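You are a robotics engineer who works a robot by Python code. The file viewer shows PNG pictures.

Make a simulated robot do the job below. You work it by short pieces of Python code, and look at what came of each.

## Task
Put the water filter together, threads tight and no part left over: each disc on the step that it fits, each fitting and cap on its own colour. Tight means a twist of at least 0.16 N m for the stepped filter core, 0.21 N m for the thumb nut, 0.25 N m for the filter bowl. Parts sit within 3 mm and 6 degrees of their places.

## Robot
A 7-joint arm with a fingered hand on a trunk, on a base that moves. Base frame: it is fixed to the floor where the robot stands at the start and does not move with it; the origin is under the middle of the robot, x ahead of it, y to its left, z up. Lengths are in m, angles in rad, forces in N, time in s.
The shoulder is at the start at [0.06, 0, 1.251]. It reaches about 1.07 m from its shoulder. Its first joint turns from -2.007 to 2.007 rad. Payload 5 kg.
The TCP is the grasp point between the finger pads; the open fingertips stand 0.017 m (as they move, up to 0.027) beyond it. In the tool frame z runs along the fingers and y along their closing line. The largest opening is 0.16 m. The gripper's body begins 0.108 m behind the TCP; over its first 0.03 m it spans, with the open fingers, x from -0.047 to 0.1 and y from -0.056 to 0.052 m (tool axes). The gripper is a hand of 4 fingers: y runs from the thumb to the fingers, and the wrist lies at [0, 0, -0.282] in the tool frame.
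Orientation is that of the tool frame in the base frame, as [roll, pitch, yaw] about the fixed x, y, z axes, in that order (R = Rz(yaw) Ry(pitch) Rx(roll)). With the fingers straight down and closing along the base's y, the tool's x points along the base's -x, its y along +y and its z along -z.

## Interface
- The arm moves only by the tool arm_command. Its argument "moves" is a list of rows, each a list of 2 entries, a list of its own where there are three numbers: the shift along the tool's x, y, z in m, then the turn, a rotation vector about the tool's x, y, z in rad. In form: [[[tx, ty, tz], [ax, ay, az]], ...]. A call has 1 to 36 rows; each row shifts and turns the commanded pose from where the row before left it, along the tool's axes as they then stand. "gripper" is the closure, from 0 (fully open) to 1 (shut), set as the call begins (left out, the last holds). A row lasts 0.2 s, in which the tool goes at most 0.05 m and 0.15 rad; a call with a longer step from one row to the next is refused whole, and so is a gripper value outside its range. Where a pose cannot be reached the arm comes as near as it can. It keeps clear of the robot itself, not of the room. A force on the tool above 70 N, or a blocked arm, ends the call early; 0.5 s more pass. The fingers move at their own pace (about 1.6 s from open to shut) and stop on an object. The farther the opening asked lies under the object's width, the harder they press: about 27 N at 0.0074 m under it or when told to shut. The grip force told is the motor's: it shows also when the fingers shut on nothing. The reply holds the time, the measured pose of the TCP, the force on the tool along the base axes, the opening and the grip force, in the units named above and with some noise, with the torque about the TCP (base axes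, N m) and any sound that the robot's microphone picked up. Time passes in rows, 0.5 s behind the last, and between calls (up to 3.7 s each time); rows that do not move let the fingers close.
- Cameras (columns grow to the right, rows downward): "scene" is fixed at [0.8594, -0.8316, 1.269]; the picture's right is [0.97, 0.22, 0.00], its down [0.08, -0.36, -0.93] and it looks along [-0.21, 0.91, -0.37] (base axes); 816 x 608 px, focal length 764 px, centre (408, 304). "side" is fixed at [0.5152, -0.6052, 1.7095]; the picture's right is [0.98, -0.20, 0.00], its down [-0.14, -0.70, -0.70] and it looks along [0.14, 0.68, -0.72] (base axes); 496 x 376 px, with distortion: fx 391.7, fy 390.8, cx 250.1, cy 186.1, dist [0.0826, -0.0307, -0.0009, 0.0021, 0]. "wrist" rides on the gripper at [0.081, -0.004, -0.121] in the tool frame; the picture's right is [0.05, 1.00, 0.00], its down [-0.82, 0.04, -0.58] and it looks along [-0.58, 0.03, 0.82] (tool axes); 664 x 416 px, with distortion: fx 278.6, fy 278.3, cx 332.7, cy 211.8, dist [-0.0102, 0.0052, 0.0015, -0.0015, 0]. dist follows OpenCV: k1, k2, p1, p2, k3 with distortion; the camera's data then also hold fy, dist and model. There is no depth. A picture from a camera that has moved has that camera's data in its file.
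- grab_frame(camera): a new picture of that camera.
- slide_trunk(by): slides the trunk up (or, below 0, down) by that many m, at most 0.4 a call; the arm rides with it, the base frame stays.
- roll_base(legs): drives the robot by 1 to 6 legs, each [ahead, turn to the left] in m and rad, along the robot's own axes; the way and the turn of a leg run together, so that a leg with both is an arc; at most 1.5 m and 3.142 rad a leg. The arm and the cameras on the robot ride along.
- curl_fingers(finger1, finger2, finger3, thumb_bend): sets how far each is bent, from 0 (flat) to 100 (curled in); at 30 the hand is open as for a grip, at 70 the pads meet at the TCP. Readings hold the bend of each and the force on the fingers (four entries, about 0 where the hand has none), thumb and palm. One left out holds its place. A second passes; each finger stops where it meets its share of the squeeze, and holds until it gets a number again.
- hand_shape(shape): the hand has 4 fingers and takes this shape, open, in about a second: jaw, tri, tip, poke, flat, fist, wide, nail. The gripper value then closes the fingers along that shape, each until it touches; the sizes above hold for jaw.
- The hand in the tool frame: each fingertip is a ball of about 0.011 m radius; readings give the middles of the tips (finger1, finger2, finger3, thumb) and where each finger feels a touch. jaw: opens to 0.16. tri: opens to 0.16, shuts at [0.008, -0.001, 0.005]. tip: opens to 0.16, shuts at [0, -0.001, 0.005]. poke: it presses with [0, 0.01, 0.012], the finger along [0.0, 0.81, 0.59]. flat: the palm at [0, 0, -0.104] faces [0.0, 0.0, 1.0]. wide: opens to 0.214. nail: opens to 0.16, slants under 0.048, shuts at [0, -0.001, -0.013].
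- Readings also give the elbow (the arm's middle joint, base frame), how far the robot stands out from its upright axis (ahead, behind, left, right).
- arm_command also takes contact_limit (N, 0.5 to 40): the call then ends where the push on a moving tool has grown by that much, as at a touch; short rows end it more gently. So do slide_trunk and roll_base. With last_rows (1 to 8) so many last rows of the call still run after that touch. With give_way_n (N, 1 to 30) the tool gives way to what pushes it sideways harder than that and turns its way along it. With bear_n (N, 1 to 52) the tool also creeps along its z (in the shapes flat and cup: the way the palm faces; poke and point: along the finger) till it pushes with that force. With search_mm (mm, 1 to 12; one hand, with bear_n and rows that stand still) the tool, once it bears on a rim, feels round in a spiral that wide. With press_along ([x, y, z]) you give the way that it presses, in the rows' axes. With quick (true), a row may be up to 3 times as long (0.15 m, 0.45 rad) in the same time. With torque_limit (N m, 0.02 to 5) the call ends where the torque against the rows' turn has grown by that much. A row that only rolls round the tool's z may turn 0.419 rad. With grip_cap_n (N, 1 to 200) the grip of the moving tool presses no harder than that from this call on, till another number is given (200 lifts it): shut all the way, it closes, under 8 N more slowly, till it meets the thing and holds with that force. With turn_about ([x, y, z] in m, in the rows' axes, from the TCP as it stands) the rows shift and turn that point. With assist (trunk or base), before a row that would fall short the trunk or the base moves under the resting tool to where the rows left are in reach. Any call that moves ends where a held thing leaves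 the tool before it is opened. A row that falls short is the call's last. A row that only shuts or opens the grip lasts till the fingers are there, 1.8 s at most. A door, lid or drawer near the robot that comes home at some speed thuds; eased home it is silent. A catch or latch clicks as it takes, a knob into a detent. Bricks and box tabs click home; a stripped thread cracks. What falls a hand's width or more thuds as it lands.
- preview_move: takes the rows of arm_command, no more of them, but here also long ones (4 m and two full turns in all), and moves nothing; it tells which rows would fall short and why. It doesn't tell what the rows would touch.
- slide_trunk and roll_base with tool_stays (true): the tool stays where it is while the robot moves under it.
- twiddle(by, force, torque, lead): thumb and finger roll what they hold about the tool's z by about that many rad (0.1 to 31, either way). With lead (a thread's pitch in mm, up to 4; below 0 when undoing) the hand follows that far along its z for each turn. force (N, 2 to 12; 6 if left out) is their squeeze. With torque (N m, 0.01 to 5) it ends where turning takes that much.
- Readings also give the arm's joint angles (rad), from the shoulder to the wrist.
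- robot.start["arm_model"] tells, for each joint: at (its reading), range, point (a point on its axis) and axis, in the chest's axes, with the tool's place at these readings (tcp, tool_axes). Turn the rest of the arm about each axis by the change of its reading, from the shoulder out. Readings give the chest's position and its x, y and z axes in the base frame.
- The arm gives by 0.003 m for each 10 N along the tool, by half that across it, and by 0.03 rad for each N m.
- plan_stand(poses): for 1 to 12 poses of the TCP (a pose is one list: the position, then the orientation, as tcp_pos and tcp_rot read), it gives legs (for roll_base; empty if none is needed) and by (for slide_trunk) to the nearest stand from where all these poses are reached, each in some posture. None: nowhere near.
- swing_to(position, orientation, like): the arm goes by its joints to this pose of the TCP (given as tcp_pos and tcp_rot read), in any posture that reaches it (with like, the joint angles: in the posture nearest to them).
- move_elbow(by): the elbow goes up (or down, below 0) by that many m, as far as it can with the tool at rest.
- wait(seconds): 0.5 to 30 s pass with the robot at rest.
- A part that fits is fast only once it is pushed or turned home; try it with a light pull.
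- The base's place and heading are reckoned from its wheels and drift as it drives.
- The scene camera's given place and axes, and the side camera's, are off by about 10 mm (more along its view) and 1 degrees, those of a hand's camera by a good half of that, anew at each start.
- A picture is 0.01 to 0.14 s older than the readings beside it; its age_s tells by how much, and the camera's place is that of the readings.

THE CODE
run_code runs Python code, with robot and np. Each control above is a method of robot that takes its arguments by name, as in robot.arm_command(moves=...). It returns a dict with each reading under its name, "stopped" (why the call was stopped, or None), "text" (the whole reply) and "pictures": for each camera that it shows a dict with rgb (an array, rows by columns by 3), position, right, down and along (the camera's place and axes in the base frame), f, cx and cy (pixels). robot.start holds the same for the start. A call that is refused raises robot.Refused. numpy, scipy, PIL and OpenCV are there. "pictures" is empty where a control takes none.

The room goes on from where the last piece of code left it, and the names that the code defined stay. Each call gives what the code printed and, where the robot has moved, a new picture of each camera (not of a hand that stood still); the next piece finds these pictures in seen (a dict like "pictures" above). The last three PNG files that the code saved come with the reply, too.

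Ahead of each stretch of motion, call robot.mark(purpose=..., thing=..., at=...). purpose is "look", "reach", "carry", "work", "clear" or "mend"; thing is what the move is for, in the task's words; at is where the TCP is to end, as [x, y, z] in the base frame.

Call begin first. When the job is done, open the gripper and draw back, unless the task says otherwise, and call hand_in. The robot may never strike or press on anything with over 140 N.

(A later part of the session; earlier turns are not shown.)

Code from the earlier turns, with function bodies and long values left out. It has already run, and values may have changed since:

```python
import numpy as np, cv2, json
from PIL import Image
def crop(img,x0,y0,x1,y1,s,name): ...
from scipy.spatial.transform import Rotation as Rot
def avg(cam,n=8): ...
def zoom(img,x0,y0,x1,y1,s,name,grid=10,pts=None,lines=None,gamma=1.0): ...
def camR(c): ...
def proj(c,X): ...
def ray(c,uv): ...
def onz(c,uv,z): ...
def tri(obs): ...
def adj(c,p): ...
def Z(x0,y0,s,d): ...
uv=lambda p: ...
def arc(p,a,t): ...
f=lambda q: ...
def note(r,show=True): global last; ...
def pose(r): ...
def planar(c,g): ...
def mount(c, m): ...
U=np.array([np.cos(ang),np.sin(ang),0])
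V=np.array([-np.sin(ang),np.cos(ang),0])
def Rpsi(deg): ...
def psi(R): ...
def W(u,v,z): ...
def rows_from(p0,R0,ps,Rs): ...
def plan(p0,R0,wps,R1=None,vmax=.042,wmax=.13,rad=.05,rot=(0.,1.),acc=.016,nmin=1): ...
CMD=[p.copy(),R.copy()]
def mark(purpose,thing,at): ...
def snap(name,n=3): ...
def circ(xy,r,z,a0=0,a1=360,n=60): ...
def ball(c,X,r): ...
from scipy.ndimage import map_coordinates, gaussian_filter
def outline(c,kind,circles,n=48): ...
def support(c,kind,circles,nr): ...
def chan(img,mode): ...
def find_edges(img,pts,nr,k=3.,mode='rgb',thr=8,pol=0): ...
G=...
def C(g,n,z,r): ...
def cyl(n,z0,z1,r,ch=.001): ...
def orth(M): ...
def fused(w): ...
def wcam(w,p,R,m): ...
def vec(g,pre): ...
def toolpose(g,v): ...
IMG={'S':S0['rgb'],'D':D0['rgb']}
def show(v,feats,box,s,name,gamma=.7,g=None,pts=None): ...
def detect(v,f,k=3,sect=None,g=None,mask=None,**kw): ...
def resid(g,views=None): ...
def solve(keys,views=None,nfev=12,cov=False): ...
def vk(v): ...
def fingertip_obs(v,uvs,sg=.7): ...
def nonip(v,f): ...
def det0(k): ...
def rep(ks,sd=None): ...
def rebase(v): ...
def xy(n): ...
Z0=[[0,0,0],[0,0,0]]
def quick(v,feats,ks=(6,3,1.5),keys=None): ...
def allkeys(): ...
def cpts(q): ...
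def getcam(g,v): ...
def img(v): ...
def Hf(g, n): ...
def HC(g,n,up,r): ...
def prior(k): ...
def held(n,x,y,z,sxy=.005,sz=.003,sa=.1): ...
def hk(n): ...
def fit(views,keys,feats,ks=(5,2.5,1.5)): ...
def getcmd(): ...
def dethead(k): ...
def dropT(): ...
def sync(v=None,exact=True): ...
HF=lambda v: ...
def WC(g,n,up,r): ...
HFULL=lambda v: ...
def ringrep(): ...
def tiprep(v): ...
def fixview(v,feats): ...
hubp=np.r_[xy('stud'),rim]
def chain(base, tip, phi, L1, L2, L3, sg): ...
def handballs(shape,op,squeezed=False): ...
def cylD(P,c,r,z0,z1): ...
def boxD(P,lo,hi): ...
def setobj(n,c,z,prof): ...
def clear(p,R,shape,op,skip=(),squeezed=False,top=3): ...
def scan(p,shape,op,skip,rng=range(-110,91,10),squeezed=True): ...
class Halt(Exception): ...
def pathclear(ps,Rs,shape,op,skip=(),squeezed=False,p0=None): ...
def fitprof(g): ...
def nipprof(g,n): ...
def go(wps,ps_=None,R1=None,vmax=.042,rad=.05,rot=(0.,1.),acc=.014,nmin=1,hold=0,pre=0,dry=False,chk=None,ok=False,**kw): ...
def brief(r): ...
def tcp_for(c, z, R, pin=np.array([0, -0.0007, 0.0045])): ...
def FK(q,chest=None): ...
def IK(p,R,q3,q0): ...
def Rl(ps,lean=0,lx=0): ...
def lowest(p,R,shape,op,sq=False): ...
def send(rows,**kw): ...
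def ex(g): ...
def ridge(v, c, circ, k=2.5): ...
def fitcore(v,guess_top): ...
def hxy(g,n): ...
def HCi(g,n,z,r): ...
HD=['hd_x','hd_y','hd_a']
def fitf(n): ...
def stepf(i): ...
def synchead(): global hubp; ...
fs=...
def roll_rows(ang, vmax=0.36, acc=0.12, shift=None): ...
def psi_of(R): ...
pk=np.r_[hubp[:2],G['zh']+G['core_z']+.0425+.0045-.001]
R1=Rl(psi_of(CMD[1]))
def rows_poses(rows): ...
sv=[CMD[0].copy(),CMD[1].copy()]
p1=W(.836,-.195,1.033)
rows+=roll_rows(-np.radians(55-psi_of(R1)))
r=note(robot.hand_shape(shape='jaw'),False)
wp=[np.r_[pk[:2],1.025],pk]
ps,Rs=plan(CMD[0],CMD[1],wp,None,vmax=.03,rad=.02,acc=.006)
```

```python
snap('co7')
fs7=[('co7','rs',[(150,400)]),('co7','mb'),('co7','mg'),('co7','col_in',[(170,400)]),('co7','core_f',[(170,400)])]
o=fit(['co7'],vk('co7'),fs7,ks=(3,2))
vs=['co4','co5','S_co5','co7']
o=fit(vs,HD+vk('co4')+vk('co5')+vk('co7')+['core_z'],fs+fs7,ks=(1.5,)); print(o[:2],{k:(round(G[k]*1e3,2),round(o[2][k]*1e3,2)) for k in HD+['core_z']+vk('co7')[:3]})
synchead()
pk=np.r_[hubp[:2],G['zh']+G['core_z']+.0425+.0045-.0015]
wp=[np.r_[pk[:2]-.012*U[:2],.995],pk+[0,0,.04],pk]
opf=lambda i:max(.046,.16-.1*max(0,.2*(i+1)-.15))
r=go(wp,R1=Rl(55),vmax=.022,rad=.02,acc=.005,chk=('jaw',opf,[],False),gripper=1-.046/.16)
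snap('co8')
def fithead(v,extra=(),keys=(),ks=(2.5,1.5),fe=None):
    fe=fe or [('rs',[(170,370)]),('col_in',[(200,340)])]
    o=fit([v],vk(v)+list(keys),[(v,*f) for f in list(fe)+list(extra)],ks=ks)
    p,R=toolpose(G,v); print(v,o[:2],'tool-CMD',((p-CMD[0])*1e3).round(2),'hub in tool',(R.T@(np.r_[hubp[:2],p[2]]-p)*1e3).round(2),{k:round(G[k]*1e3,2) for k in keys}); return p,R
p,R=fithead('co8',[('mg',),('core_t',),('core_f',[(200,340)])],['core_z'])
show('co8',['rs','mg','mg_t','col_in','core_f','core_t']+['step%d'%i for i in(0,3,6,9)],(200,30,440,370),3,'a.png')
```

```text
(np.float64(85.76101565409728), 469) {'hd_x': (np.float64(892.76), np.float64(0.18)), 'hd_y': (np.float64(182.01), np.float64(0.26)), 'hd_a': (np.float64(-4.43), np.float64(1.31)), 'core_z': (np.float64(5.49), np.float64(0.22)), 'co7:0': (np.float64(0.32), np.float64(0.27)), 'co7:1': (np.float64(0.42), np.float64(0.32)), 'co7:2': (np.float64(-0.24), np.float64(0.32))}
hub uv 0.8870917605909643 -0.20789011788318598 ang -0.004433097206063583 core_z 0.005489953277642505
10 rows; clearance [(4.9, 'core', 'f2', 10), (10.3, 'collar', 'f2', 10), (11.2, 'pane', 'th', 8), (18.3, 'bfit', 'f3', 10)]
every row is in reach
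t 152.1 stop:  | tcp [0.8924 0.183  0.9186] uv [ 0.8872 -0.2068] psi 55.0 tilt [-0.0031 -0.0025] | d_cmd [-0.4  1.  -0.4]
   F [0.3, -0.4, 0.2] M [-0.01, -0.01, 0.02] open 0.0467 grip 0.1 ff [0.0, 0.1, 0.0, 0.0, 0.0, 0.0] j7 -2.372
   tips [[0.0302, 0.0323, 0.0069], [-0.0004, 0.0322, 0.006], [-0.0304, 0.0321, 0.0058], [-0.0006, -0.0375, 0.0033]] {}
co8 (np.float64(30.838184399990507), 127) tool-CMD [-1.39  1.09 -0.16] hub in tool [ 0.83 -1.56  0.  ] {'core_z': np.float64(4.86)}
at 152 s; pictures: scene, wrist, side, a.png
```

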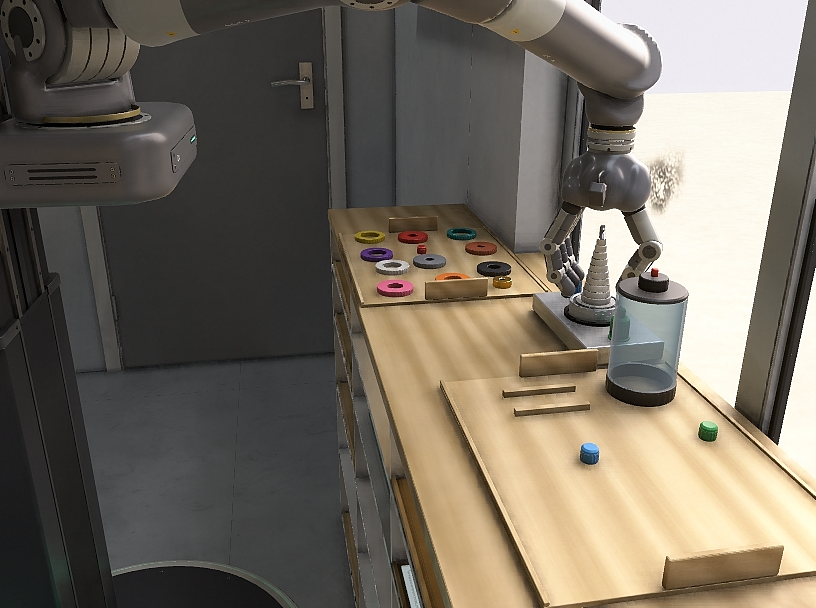

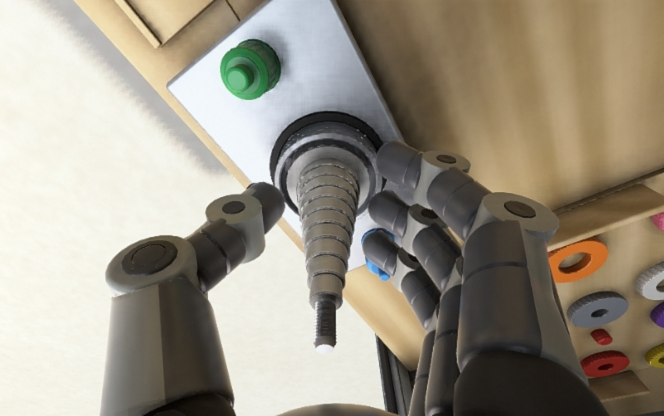

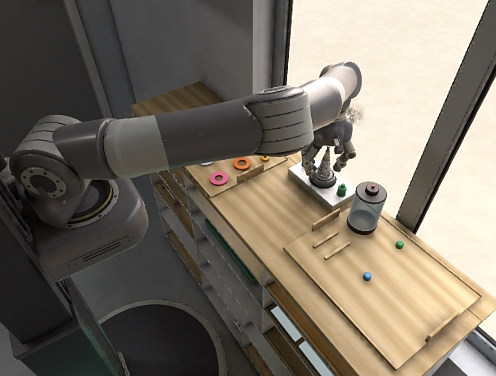

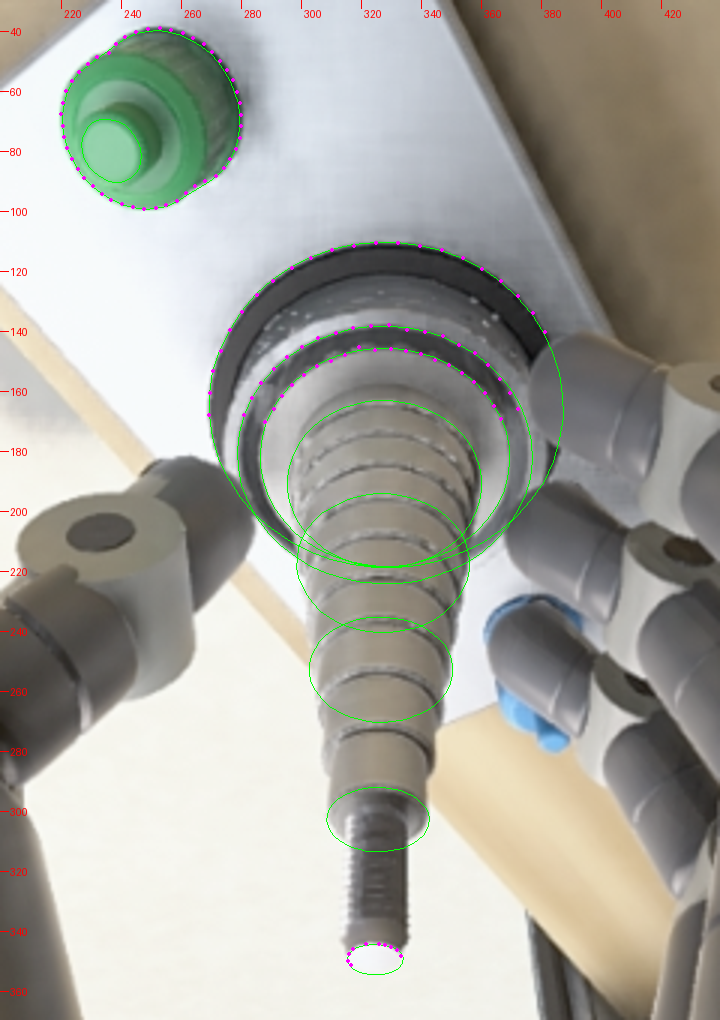

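```python
mark('work','stepped filter core',pk)
r=send([[[.0007,-.0013,0],[0,0,0]],Z0,Z0],gripper=1-.027/.16,grip_cap_n=10)
if min(r['finger forces'][1],r['finger forces'][4])>2:
    r=send(roll_rows(np.radians(175),vmax=.3,acc=.1),torque_limit=.18)
    print(r['text'][-300:])
snap('co9')
```

```text
t 153.2 stop:  | tcp [0.8936 0.1814 0.919 ] uv [ 0.8876 -0.2088] psi 55.0 tilt [-0.0027 -0.0005] | d_cmd [-0.3  0.3  0. ]
   F [1.5, -0.1, 0.0] M [0.03, 0.02, -0.01] open 0.0321 grip 9.8 ff [0.0, 3.0, 0.0, 0.0, 3.4, 0.0] j7 -2.377
   tips [[0.0306, 0.0222, 0.0051], [0.0004, 0.0267, 0.0067], [-0.0296, 0.0237, 0.0058], [0.0, -0.0271, 0.0034]] {'mean force': [-0.3, -0.12, 0.07], 'touch': [None, [-0.0009, 0.0185, 0.0089], None, [-0.0006, -0.0159, 0.0032]]}
t 156.3 stop:  | tcp [0.8925 0.1823 0.9206] uv [ 0.887  -0.2075] psi -120.2 tilt [ 0.0006 -0.0001] | d_cmd [-1.4  1.2  1.6]
   F [-1.6, 0.3, 0.9] M [0.0, -0.03, 0.03] open 0.026 grip 3.8 ff [0.1, 3.7, 0.1, 0.1, 5.2, 0.0] j7 0.677
   tips [[0.0297, 0.0195, 0.0065], [-0.0002, 0.0252, 0.0065], [-0.0298, 0.0204, 0.0058], [-0.0001, -0.0271, 0.005]] {'touch': [None, [0.0011, 0.0186, 0.0084], None, [0.0007, -0.0162, 0.0036]]}
bout the tool's z of: [2.269, -3.665]
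trunk travel left (down, up): [-0.859, 0.131]
robot x, y, heading: [0.2276, -0.0581, 0.367]
stands out: [0.787, 0.302, 0.345, 0.345]
chest position: [0.2291, -0.0593, 1.2474]
chest axes: [[0.9346, 0.3557, 0.0002], [-0.3557, 0.9346, -0.0001], [-0.0002, 0.0, 1.0]]
at 156 s; pictures: scene, wrist, side
```

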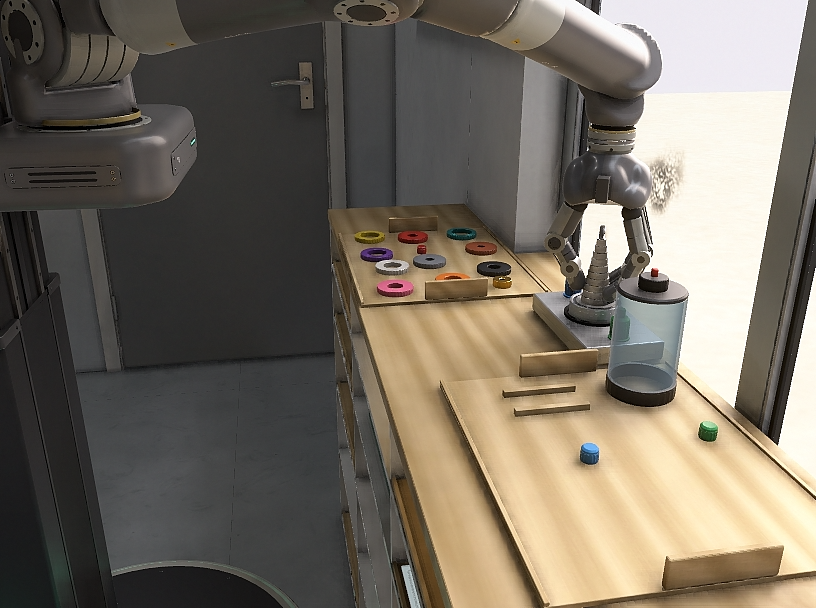

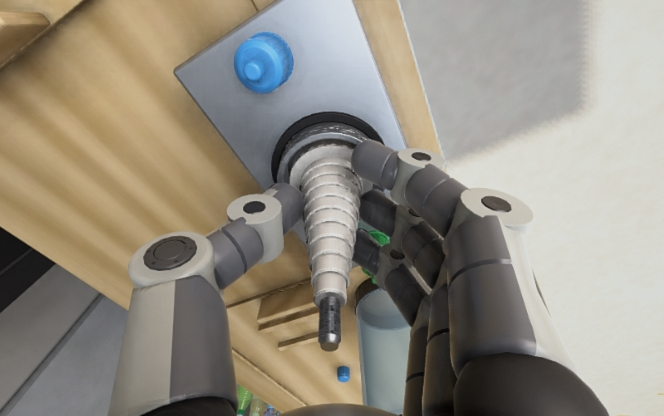

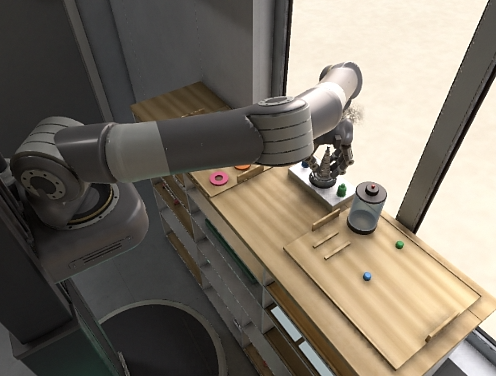

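```python
def corez(v,fit_,sect=(170,300)):
    p,R=fithead(v,fe=[('rs',[sect]),(fit_,)])
    c=getcam(G,v); z0=G['core_z']
    def led(z,i): return HCi(G,'stud',z+G['st_h0']+(i+1)*G['st_dh'],G['st_r0']-(i+.6)*G['st_dr'])
    I=img(v).astype(float).mean(2); zs=np.arange(-.002,.0075,.0001); sc=[]
    for z in zs:
        s=0
        for i in range(2,9):
            P=proj(c,cpts(led(z,i))); P=P[np.argsort(P[:,1])[:len(P)//4]]
            g=lambda dy:map_coordinates(I,[P[:,1]+dy,P[:,0]],order=3)
            s+=np.abs(np.mean(g(0)-(g(-2)+g(2))/2))*np.sign(np.mean(g(0)-(g(-2)+g(2))/2))
        sc.append(s)
    sc=np.array(sc); print('ridge min',zs[sc.argmin()].round(4),sc.min().round(),'max',zs[sc.argmax()].round(4),sc.max().round()); return p,R
corez('co8','mg'); p,R=corez('co9','mb')
def scene_core(tag=None):
    if tag is None: I=avg('scene',6)[0]['rgb']
    else: I=IMG[tag]
    return I
IMG['S_co9']=scene_core()
A=zoom(IMG['S_co5'],575,218,625,310,9,None,gamma=.8); B=zoom(IMG['S_co9'],575,218,625,310,9,None,gamma=.8); C_=show('co9',['rs','mb','col_in','core_f','core_t']+['step%d'%i for i in(0,3,6,9)],(220,30,420,365),3,None)
I=Image.new('RGB',(1500,1005)); I.paste(A,(0,0)); I.paste(B,(450,0)); I.paste(C_,(900,0)); I.save('a.png')
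```

```text
co8 (np.float64(29.769084282072384), 121) tool-CMD [-2.56  1.98 -0.14] hub in tool [ 0.79 -1.57  0.  ] {}
ridge min 0.0052 -244.0 max 0.0037 100.0
co9 (np.float64(16.012989222936117), 57) tool-CMD [-1.06  0.72  1.17] hub in tool [ 0.19 -0.11  0.  ] {}
ridge min 0.005 -291.0 max 0.0032 181.0
at 156 s; pictures: a.png
```

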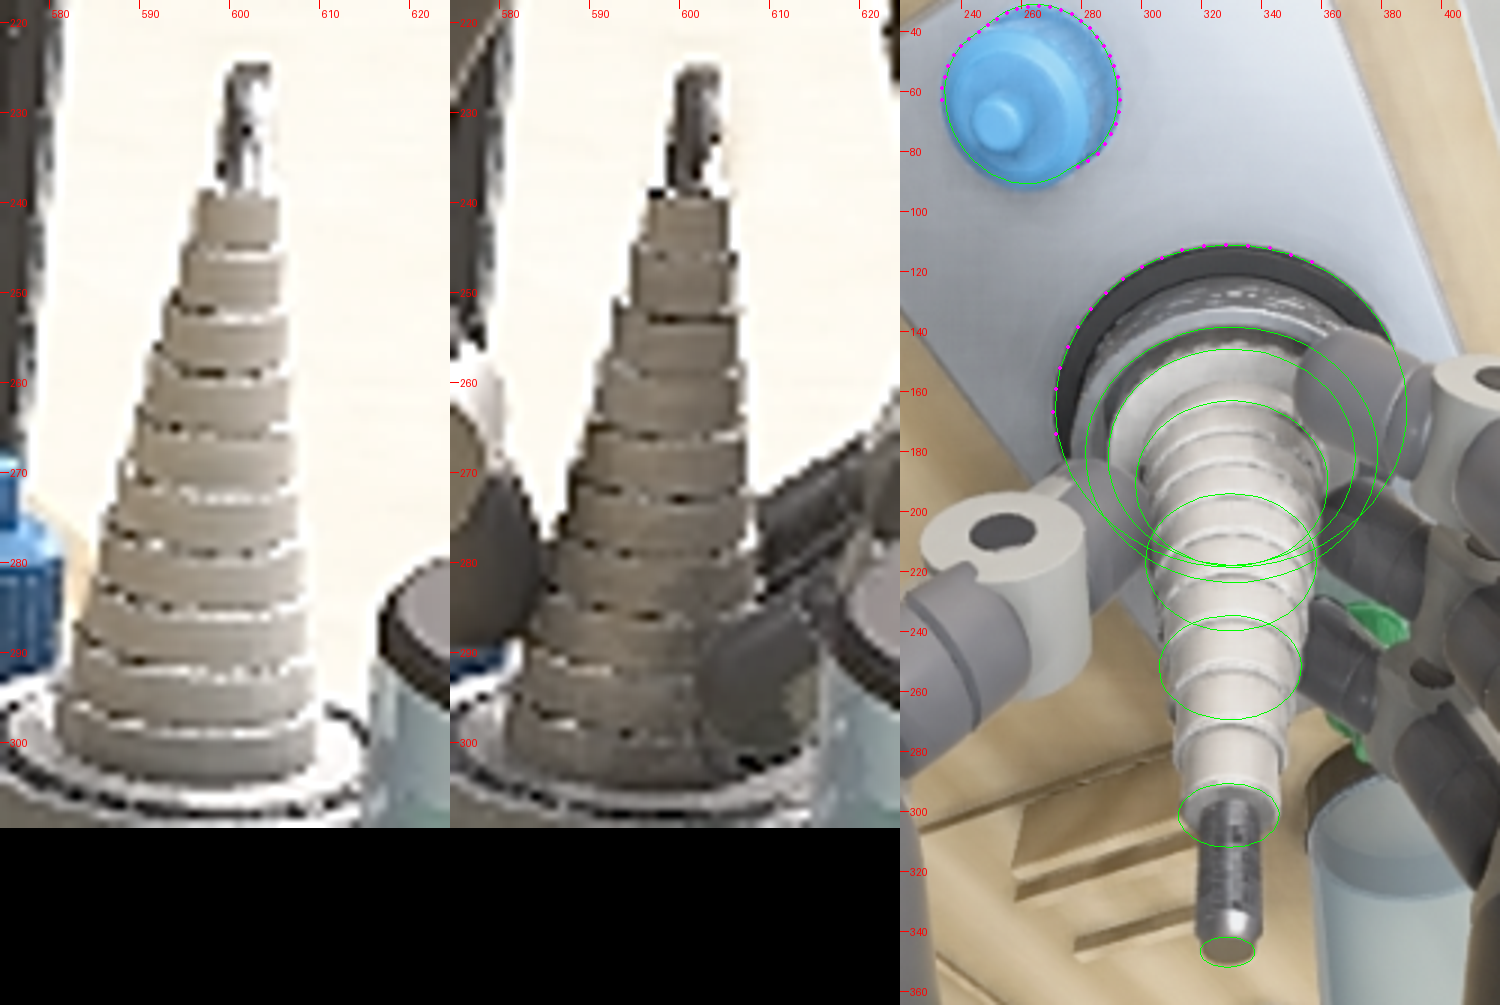

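```python
r=send([Z0]+roll_rows(-np.radians(175),vmax=.4,acc=.14),gripper=1-.045/.16)
snap('co10'); p,R=corez('co10','mg')
IMG['S_co10']=scene_core()
A=zoom(img('co8'),265,100,395,365,4,None,gamma=.8); B=zoom(img('co10'),265,100,395,365,4,None,gamma=.8)
I=Image.new('RGB',(1040,1060)); I.paste(A,(0,0)); I.paste(B,(520,0)); I.save('a.png')
```

```text
t 159.8 stop:  | tcp [0.8951 0.1806 0.9175] uv [ 0.8886 -0.2101] psi 55.2 tilt [0.0017 0.0007] | d_cmd [ 1.2 -0.5 -1.5]
   F [0.1, 0.4, 0.1] M [0.03, -0.02, -0.03] open 0.0445 grip 0.2 ff [0.0, 0.0, 0.1, 0.0, 0.0, 0.1] j7 -2.379
   tips [[0.03, 0.0329, 0.0057], [0.0003, 0.0334, 0.0065], [-0.0295, 0.033, 0.007], [-0.0001, -0.0345, 0.0049]] {}
co10 (np.float64(8.962782550489568), 71) tool-CMD [-0.35  0.64 -2.  ] hub in tool [-0.14  0.84 -0.  ] {}
ridge min 0.0035 -178.0 max 0.0016 104.0
at 160 s; pictures: scene, wrist, side, a.png
```

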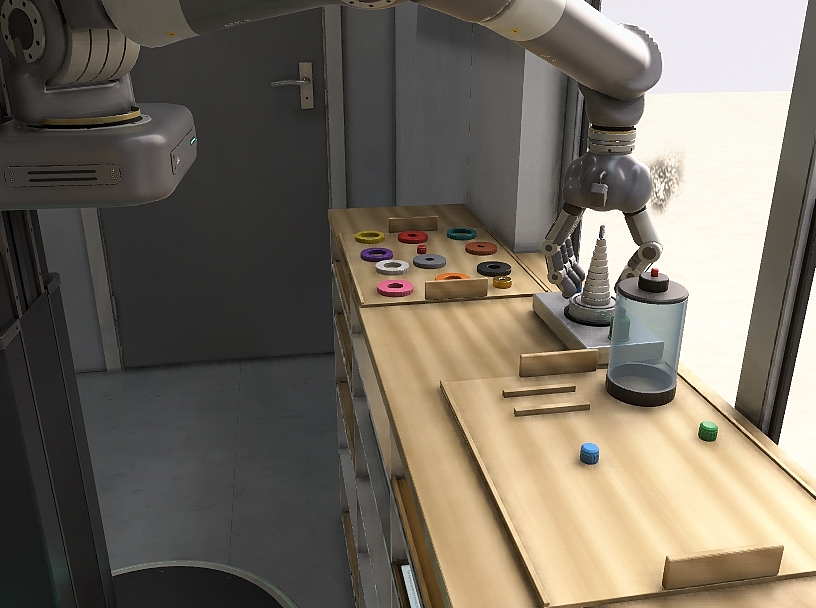

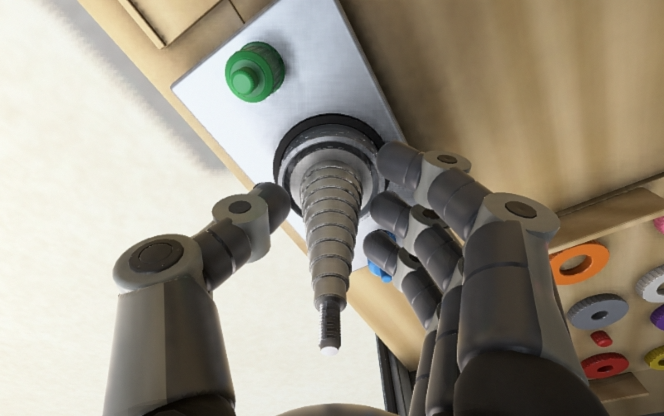

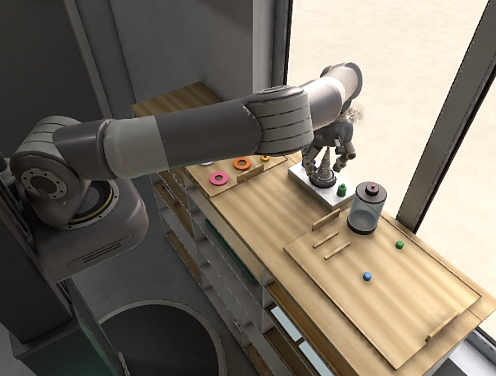

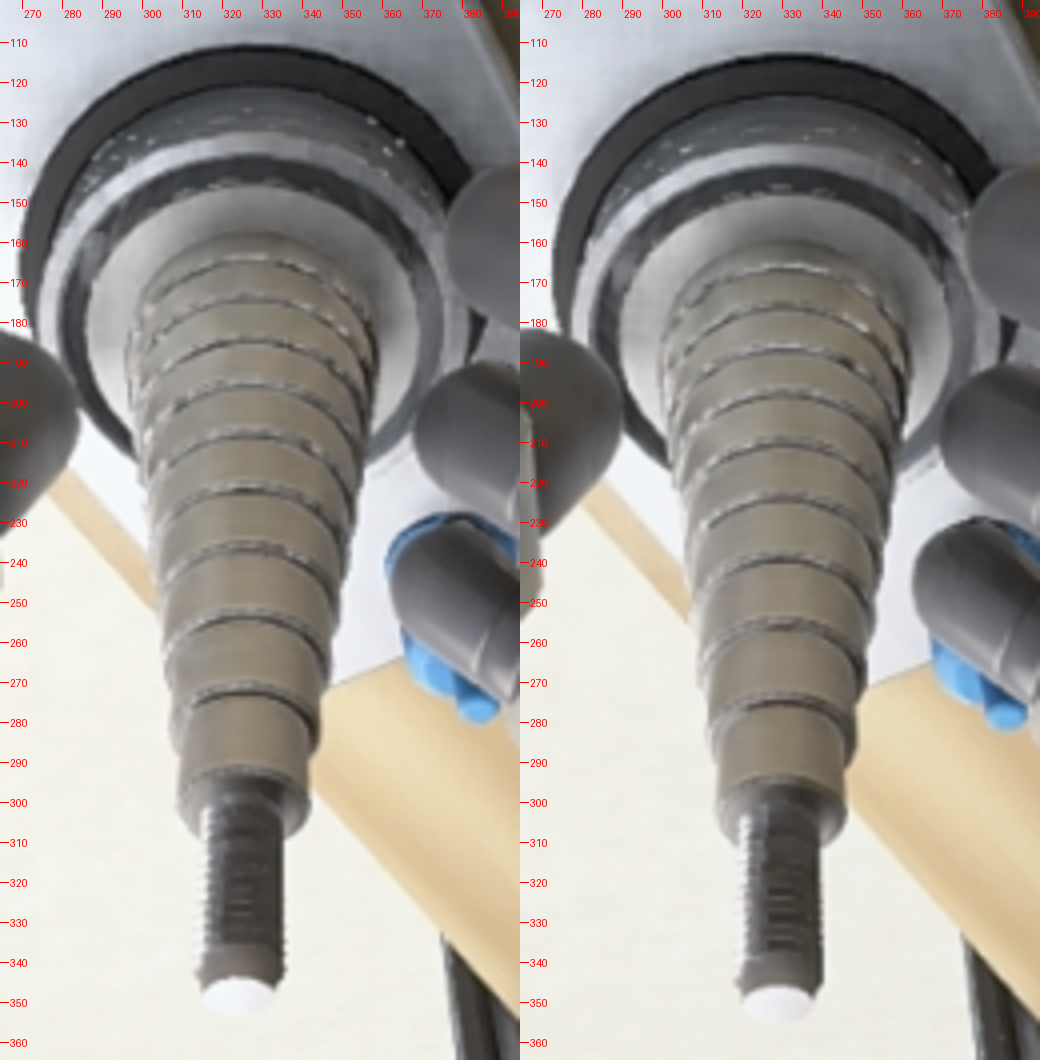

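```python
def topy(I):
    L=I.astype(float).mean(2)[216:236,600:604].mean(1); bg=L[:4].mean(); lo=L.min(); i=np.argmax(L<bg-.4*(bg-lo)); return 216+i-1+(L[i-1]-(bg-.4*(bg-lo)))/(L[i-1]-L[i])
def sil(I,y0=230,y1=262):   # summed silhouette width against the white window: falls as the core sinks
    L=I.astype(float)[y0:y1,588:612,2]; bg=np.median(I[218:222,607:612,2]); return ((bg-L)>25).sum(1)
for k in('S_co5','S_co9','S_co10'): print(k,round(topy(IMG[k]),2),sil(IMG[k]))
I=Image.new('RGB',(1350,830))
for i,k in enumerate(('S_co5','S_co9','S_co10')): I.paste(zoom(IMG[k],575,218,625,310,9,None,gamma=.8),(450*i,0))
I.save('a.png')
```

```text
S_co5 224.56 [ 3  5  4  5  5  4  4  4  2  6 10 10 10 10 10 10  9 12 11 11 12 13 12 11 14 14 15 16 15 15 16 16]
S_co9 225.06 [ 5  6  7  8  6  7  5  5  5  7  9 10 10 10 10 11 12 12 12 12 13 13 15 14 14 14 15 15 17 17 17 17]
S_co10 224.93 [ 5  6  6  5  5  5  5  4  2  7 10 10 10 10 10 10 11 12 12 13 13 13 12 14 14 14 14 15 16 15 17 17]
at 160 s; pictures: a.png
```

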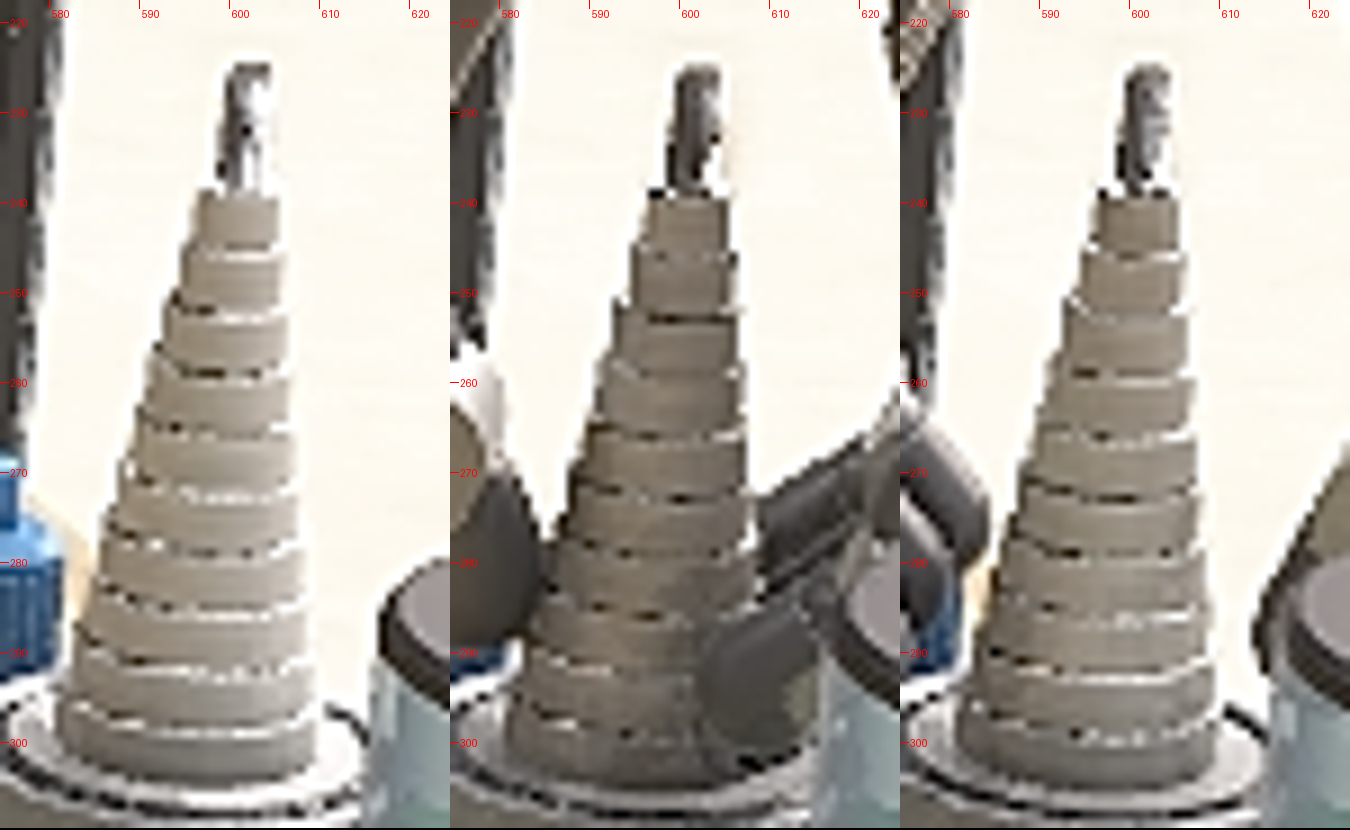

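```python
def stroke(close,cap,tl,ang=178,vmax=.34,pre=None):
    r=send([pre or Z0]+roll_rows(np.radians(ang),vmax=vmax,acc=.12),gripper=1-close/.16,grip_cap_n=cap,torque_limit=tl); return r
def back(op,dz,ps=55):
    return send([Z0]+roll_rows(-np.radians(ps-psi_of(CMD[1])),vmax=.41,acc=.15)+([[[0,0,dz],[0,0,0]]] if dz else []),gripper=1-op/.16)
for i in range(3):
    r=stroke(.018,24,.17)
    print('   top',round(topy(scene_core()),2))
    if r['stopped'] or np.linalg.norm(r['contact_force'])>5: break
    r=back(.044,0.0012 if i==1 else 0)
```

```text
t 163.4 stop:  | tcp [0.8909 0.1821 0.9192] uv [ 0.8854 -0.207 ] psi -122.7 tilt [ 0.0033 -0.0025] | d_cmd [-3.   1.   0.2]
   F [-4.6, 3.5, 0.7] M [0.02, -0.03, 0.01] open 0.0216 grip 13.3 ff [0.1, 7.9, 0.0, 0.1, 12.7, 0.0] j7 0.731
   tips [[0.0291, 0.0142, 0.0049], [0.0002, 0.027, 0.0071], [-0.0299, 0.0149, 0.0037], [0.0, -0.0243, 0.0044]] {'touch': [None, [-0.0017, 0.0196, 0.0083], None, [0.0007, -0.0154, 0.0036]]}
   top 225.7
at 163 s; pictures: scene, wrist, side
```

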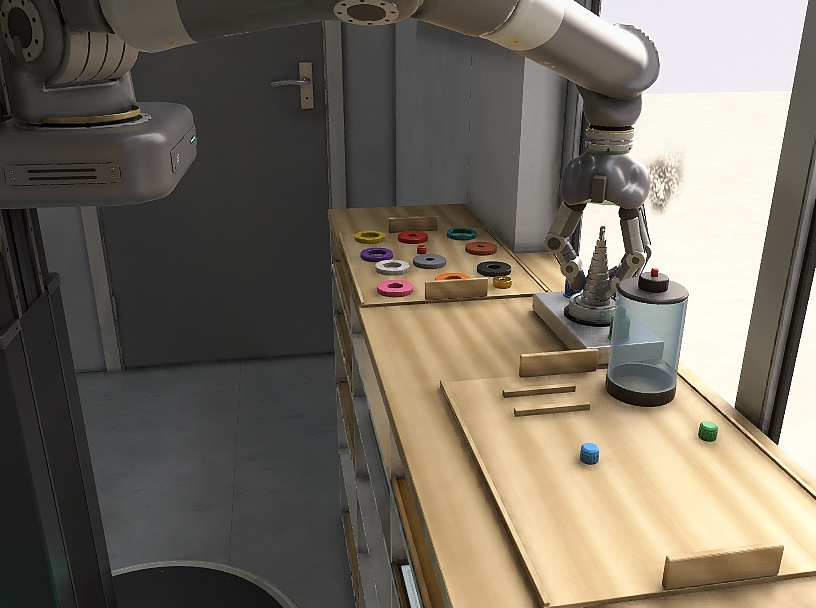

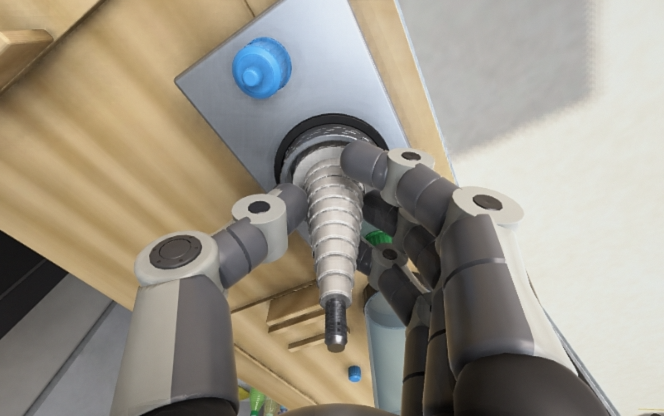

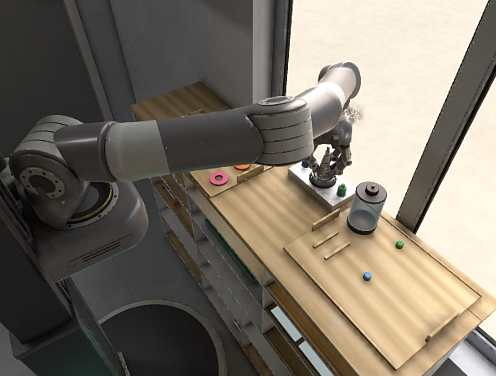

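```python
for i in range(3):
    r=back(.044,0.0015 if i==0 else 0)
    r=stroke(.021,20,.17)
    print('   top',round(topy(scene_core()),2))
    if r['stopped'] or np.linalg.norm(r['contact_force'])>7: break
print(r['text'][-400:])
```

```text
t 167.8 stop:  | tcp [0.8937 0.1823 0.9183] uv [ 0.8881 -0.208 ] psi 55.1 tilt [-0.0006  0.0001] | d_cmd [-0.2  1.2  0.8]
   F [-0.3, -0.1, -0.9] M [0.0, 0.02, 0.02] open 0.0437 grip 0.0 ff [0.1, 0.0, 0.0, 0.0, 0.0, 0.0] j7 -2.372
   tips [[0.0298, 0.0317, 0.0067], [0.0, 0.0322, 0.0057], [-0.0305, 0.0325, 0.006], [-0.0003, -0.035, 0.0029]] {}
t 171.3 stop:  | tcp [0.8915 0.1818 0.9165] uv [ 0.8859 -0.2076] psi -123.2 tilt [-0.0017 -0.0008] | d_cmd [-2.4  0.7 -1. ]
   F [-4.8, 0.1, 0.3] M [-0.01, -0.08, 0.01] open 0.0243 grip 13.6 ff [0.1, 7.6, 0.0, 0.0, 12.2, 0.0] j7 0.735
   tips [[0.0293, 0.016, 0.0044], [0.0008, 0.0272, 0.0062], [-0.0292, 0.0159, 0.0041], [0.0, -0.0239, 0.0041]] {'touch': [None, [0.0012, 0.0195, 0.0091], None, [0.0001, -0.0148, 0.0038]]}
   top 226.15
t 175.7 stop:  | tcp [0.8935 0.1809 0.9177] uv [ 0.8873 -0.2092] psi 55.1 tilt [-0.0042  0.0028] | d_cmd [-0.4 -0.2  0.2]
   F [-0.2, 0.4, -0.2] M [0.02, 0.01, -0.02] open 0.0432 grip 0.0 ff [0.0, 0.1, 0.0, 0.0, 0.1, 0.0] j7 -2.379
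   tips [[0.031, 0.0323, 0.0061], [-0.0001, 0.0328, 0.0067], [-0.0297, 0.0333, 0.006], [-0.0007, -0.0339, 0.0038]] {}
t 179.2 stop:  | tcp [0.892  0.1816 0.9183] uv [ 0.8862 -0.2079] psi -123.4 tilt [ 0.0001 -0.002 ] | d_cmd [-1.9  0.5  0.8]
   F [-4.8, -0.2, 0.8] M [-0.05, -0.01, 0.06] open 0.0243 grip 13.3 ff [0.1, 8.0, 0.0, 0.0, 13.3, 0.0] j7 0.742
   tips [[0.0307, 0.0166, 0.0041], [0.0001, 0.0275, 0.0077], [-0.0297, 0.0157, 0.0048], [0.0002, -0.0248, 0.0037]] {'touch': [None, [-0.0006, 0.0188, 0.0081], None, [0.0007, -0.015, 0.0042]]}
   top 226.67
t 183.6 stop:  | tcp [0.8939 0.1829 0.9172] uv [ 0.8885 -0.2076] psi 55.1 tilt [-0.0053  0.002 ] | d_cmd [-0.   1.8 -0.3]
   F [0.1, -0.3, -0.2] M [0.03, 0.03, -0.01] open 0.0435 grip 0.1 ff [0.0, 0.0, 0.1, 0.0, 0.0, 0.0] j7 -2.377
   tips [[0.0303, 0.0319, 0.0071], [0.0007, 0.0317, 0.0059], [-0.0299, 0.0311, 0.0064], [-0.0004, -0.0338, 0.004]] {}
t 187.0 stop:  | tcp [0.8903 0.1824 0.9176] uv [ 0.885  -0.2065] psi -123.0 tilt [-0.0023  0.0024] | d_cmd [-3.6  1.3  0.1]
   F [-3.6, 1.6, 0.7] M [-0.01, -0.03, 0.03] open 0.0245 grip 12.3 ff [0.0, 7.2, 0.1, 0.0, 10.9, 0.0] j7 0.733
   tips [[0.0295, 0.0158, 0.0043], [-0.0001, 0.0273, 0.0072], [-0.0293, 0.0173, 0.0044], [0.0008, -0.0245, 0.0036]] {'touch': [None, [0.0006, 0.0192, 0.0085], None, [-0.0015, -0.0147, 0.0047]]}
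   top 227.19
, 1.354, 1.176, 1.401, -1.693, 1.459, 0.733]
elbow: [0.6604, -0.1157, 1.3158]
joints allow a turn about the tool's z of: [2.269, -3.665]
trunk travel left (down, up): [-0.86, 0.13]
robot x, y, heading: [0.2276, -0.0581, 0.367]
stands out: [0.786, 0.302, 0.345, 0.345]
chest position: [0.2293, -0.0584, 1.2504]
chest axes: [[0.9345, 0.3559, 0.0002], [-0.3559, 0.9345, -0.0003], [-0.0003, 0.0002, 1.0]]
at 187 s; pictures: scene, wrist, side
```

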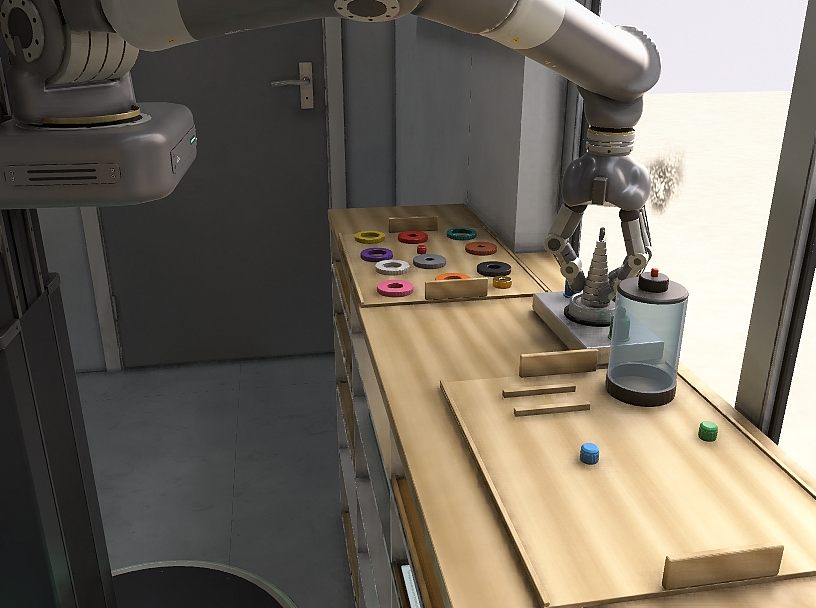

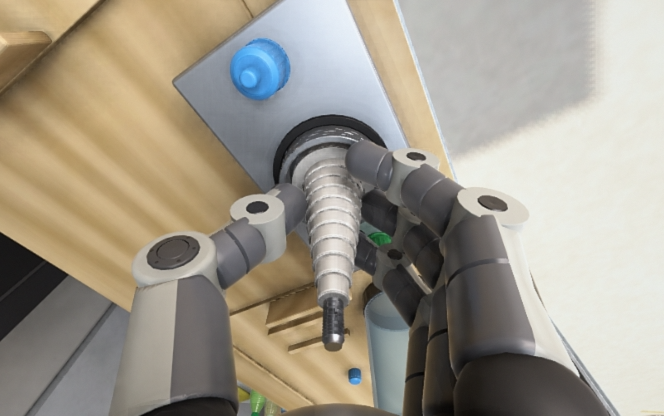

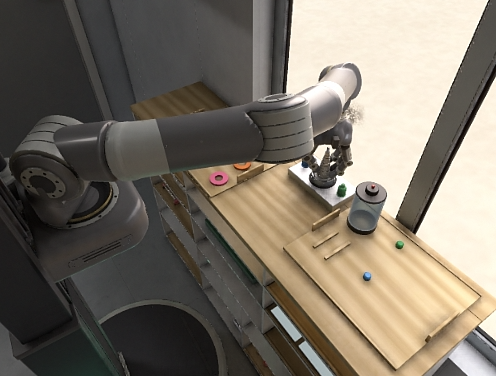

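```python
for i in range(3):
    r=back(.044,0.0015 if i==0 else 0)
    r=stroke(.021,20,.17,vmax=.26)
    print('   top',round(topy(scene_core()),2))
    if r['stopped'] or np.linalg.norm(r['contact_force'])>7 or abs(r['moment'][2])>.1: break
print(r['text'])
```

```text
t 191.0 stop:  | tcp [0.893  0.1811 0.9149] uv [ 0.8869 -0.2088] psi 55.3 tilt [-0.0024  0.0014] | d_cmd [-0.9  0.  -1.1]
   F [0.0, 0.2, 0.2] M [-0.01, -0.01, -0.02] open 0.0432 grip 0.0 ff [0.0, 0.1, 0.0, 0.0, 0.1, 0.0] j7 -2.381
   tips [[0.0297, 0.032, 0.0067], [-0.0002, 0.0334, 0.0054], [-0.03, 0.0325, 0.0072], [0.0002, -0.0342, 0.0044]] {}
t 195.6 stop: stopped in row 15: the torque grew by the amount asked; the commanded pose is now the meas | tcp [0.8908 0.1794 0.9165] uv [ 0.8842 -0.2094] psi -121.9 tilt [ 0.0006 -0.0001] | d_cmd [-3.1 -1.7  0.5]
   F [-2.6, -3.4, 2.5] M [-0.03, -0.07, 0.14] open 0.024 grip 14.3 ff [0.0, 7.3, 0.1, 0.0, 11.2, 0.1] j7 0.723
   tips [[0.0306, 0.0156, 0.0037], [0.0, 0.0269, 0.0061], [-0.0303, 0.0156, 0.004], [0.0002, -0.0231, 0.0034]] {'touch': [None, [0.0008, 0.0198, 0.0081], None, [0.0023, -0.0146, 0.0037]]}
   top 227.59
clock: 195.6
tcp_pos: [0.8908, 0.1794, 0.9165]
tcp_rot: [3.141, 0.0, 1.445]
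contact_force: [-2.6, -3.4, 2.5]
moment: [-0.03, -0.07, 0.14]
opening: 0.024
grasp_force: 14.3
shape: jaw
bend: [68.0, 62.0, 68.0, 64.0]
finger forces: [0.0, 7.3, 0.1, 0.0, 11.2, 0.1]
fingertips: [[0.0306, 0.0156, 0.0037], [0.0, 0.0269, 0.0061], [-0.0303, 0.0156, 0.004], [0.0002, -0.0231, 0.0034]]
touch: [-, [0.0008, 0.0198, 0.0081], -, [0.0023, -0.0146, 0.0037]]
joint angles: [0.667, 1.347, 1.164, 1.414, -1.684, 1.445, 0.723]
elbow: [0.6611, -0.1176, 1.3223]
joints allow a turn about the tool's z of: [2.269, -3.665]
trunk travel left (down, up): [-0.861, 0.129]
robot x, y, heading: [0.2277, -0.0581, 0.367]
stands out: [0.783, 0.302, 0.345, 0.345]
chest position: [0.2287, -0.0595, 1.2514]
chest axes: [[0.9346, 0.3557, 0.0003], [-0.3557, 0.9346, 0.0002], [-0.0003, -0.0003, 1.0]]
stopped in row 15: the torque grew by the amount asked; the commanded pose is now the measured one
at 196 s; pictures: scene, wrist, side
```

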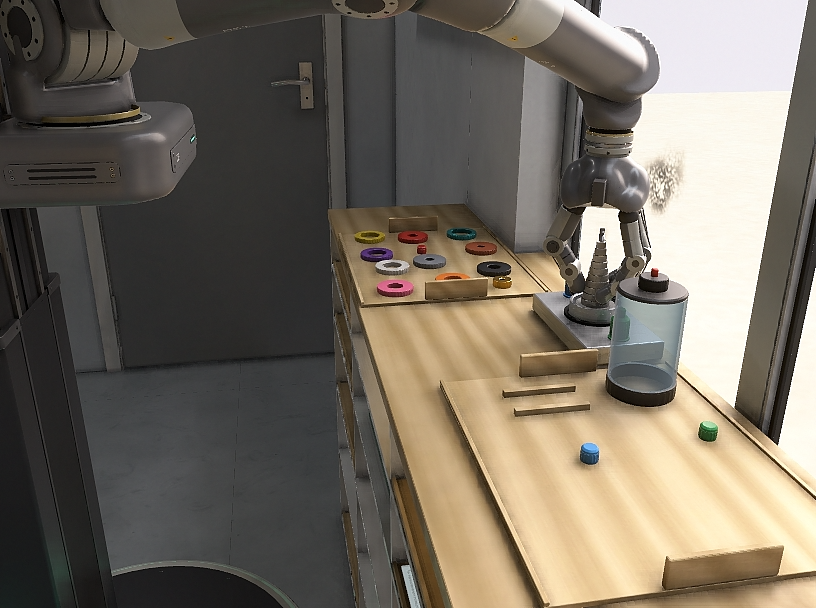

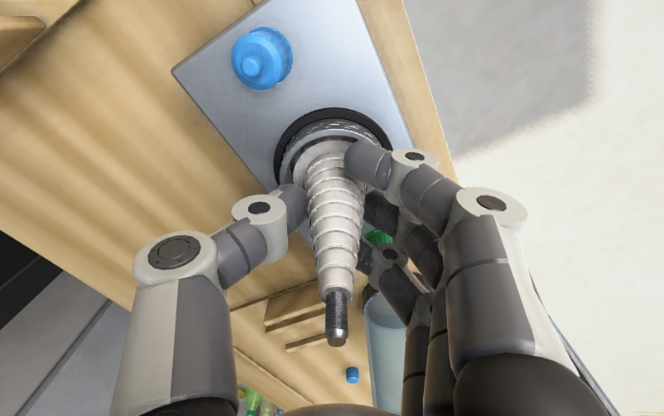

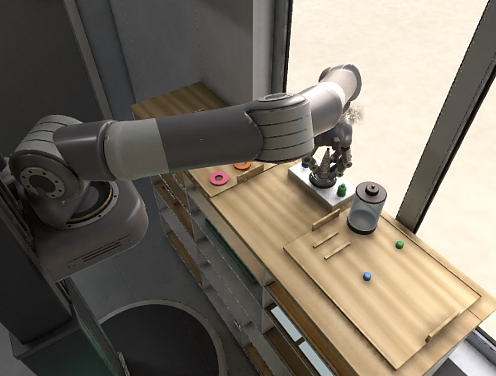

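```python
CMD[:]=getcmd()
tgt=np.r_[hubp[:2]+[.0006,-.0005],G['zh']+.0005+.0425+.004]
rows=[Z0]+rows_from(CMD[0],CMD[1],[tgt],[Rl(psi_of(CMD[1]))])+roll_rows(-np.radians(40-psi_of(CMD[1])),vmax=.41,acc=.15)
r=send(rows,gripper=1-.044/.16)
snap('co11'); p,R=fithead('co11',fe=[('rs',[(170,300)]),('mg',),('col_in',[(200,300)])])
print(topy(scene_core()))
show('co11',['rs','mg','mb','col_in','core_f','core_t'],(200,20,440,370),3,'a.png')
```

```text
t 199.6 stop:  | tcp [0.8946 0.181  0.9145] uv [ 0.8883 -0.2096] psi 40.0 tilt [-0.006   0.0028] | d_cmd [ 1.2 -0.5 -0.5]
   F [-0.4, 1.0, 0.4] M [-0.01, 0.03, -0.02] open 0.0435 grip 0.1 ff [0.0, 0.0, 0.0, 0.0, 0.0, 0.0] j7 -2.115
   tips [[0.0302, 0.0321, 0.0064], [0.0004, 0.0328, 0.0075], [-0.0299, 0.0324, 0.0068], [-0.0002, -0.0351, 0.0039]] {}
co11 (np.float64(19.125027392358966), 85) tool-CMD [ 0.11  0.52 -0.56] hub in tool [0.32 0.63 0.  ] {}
227.43969445882962
at 200 s; pictures: scene, wrist, side, a.png
```

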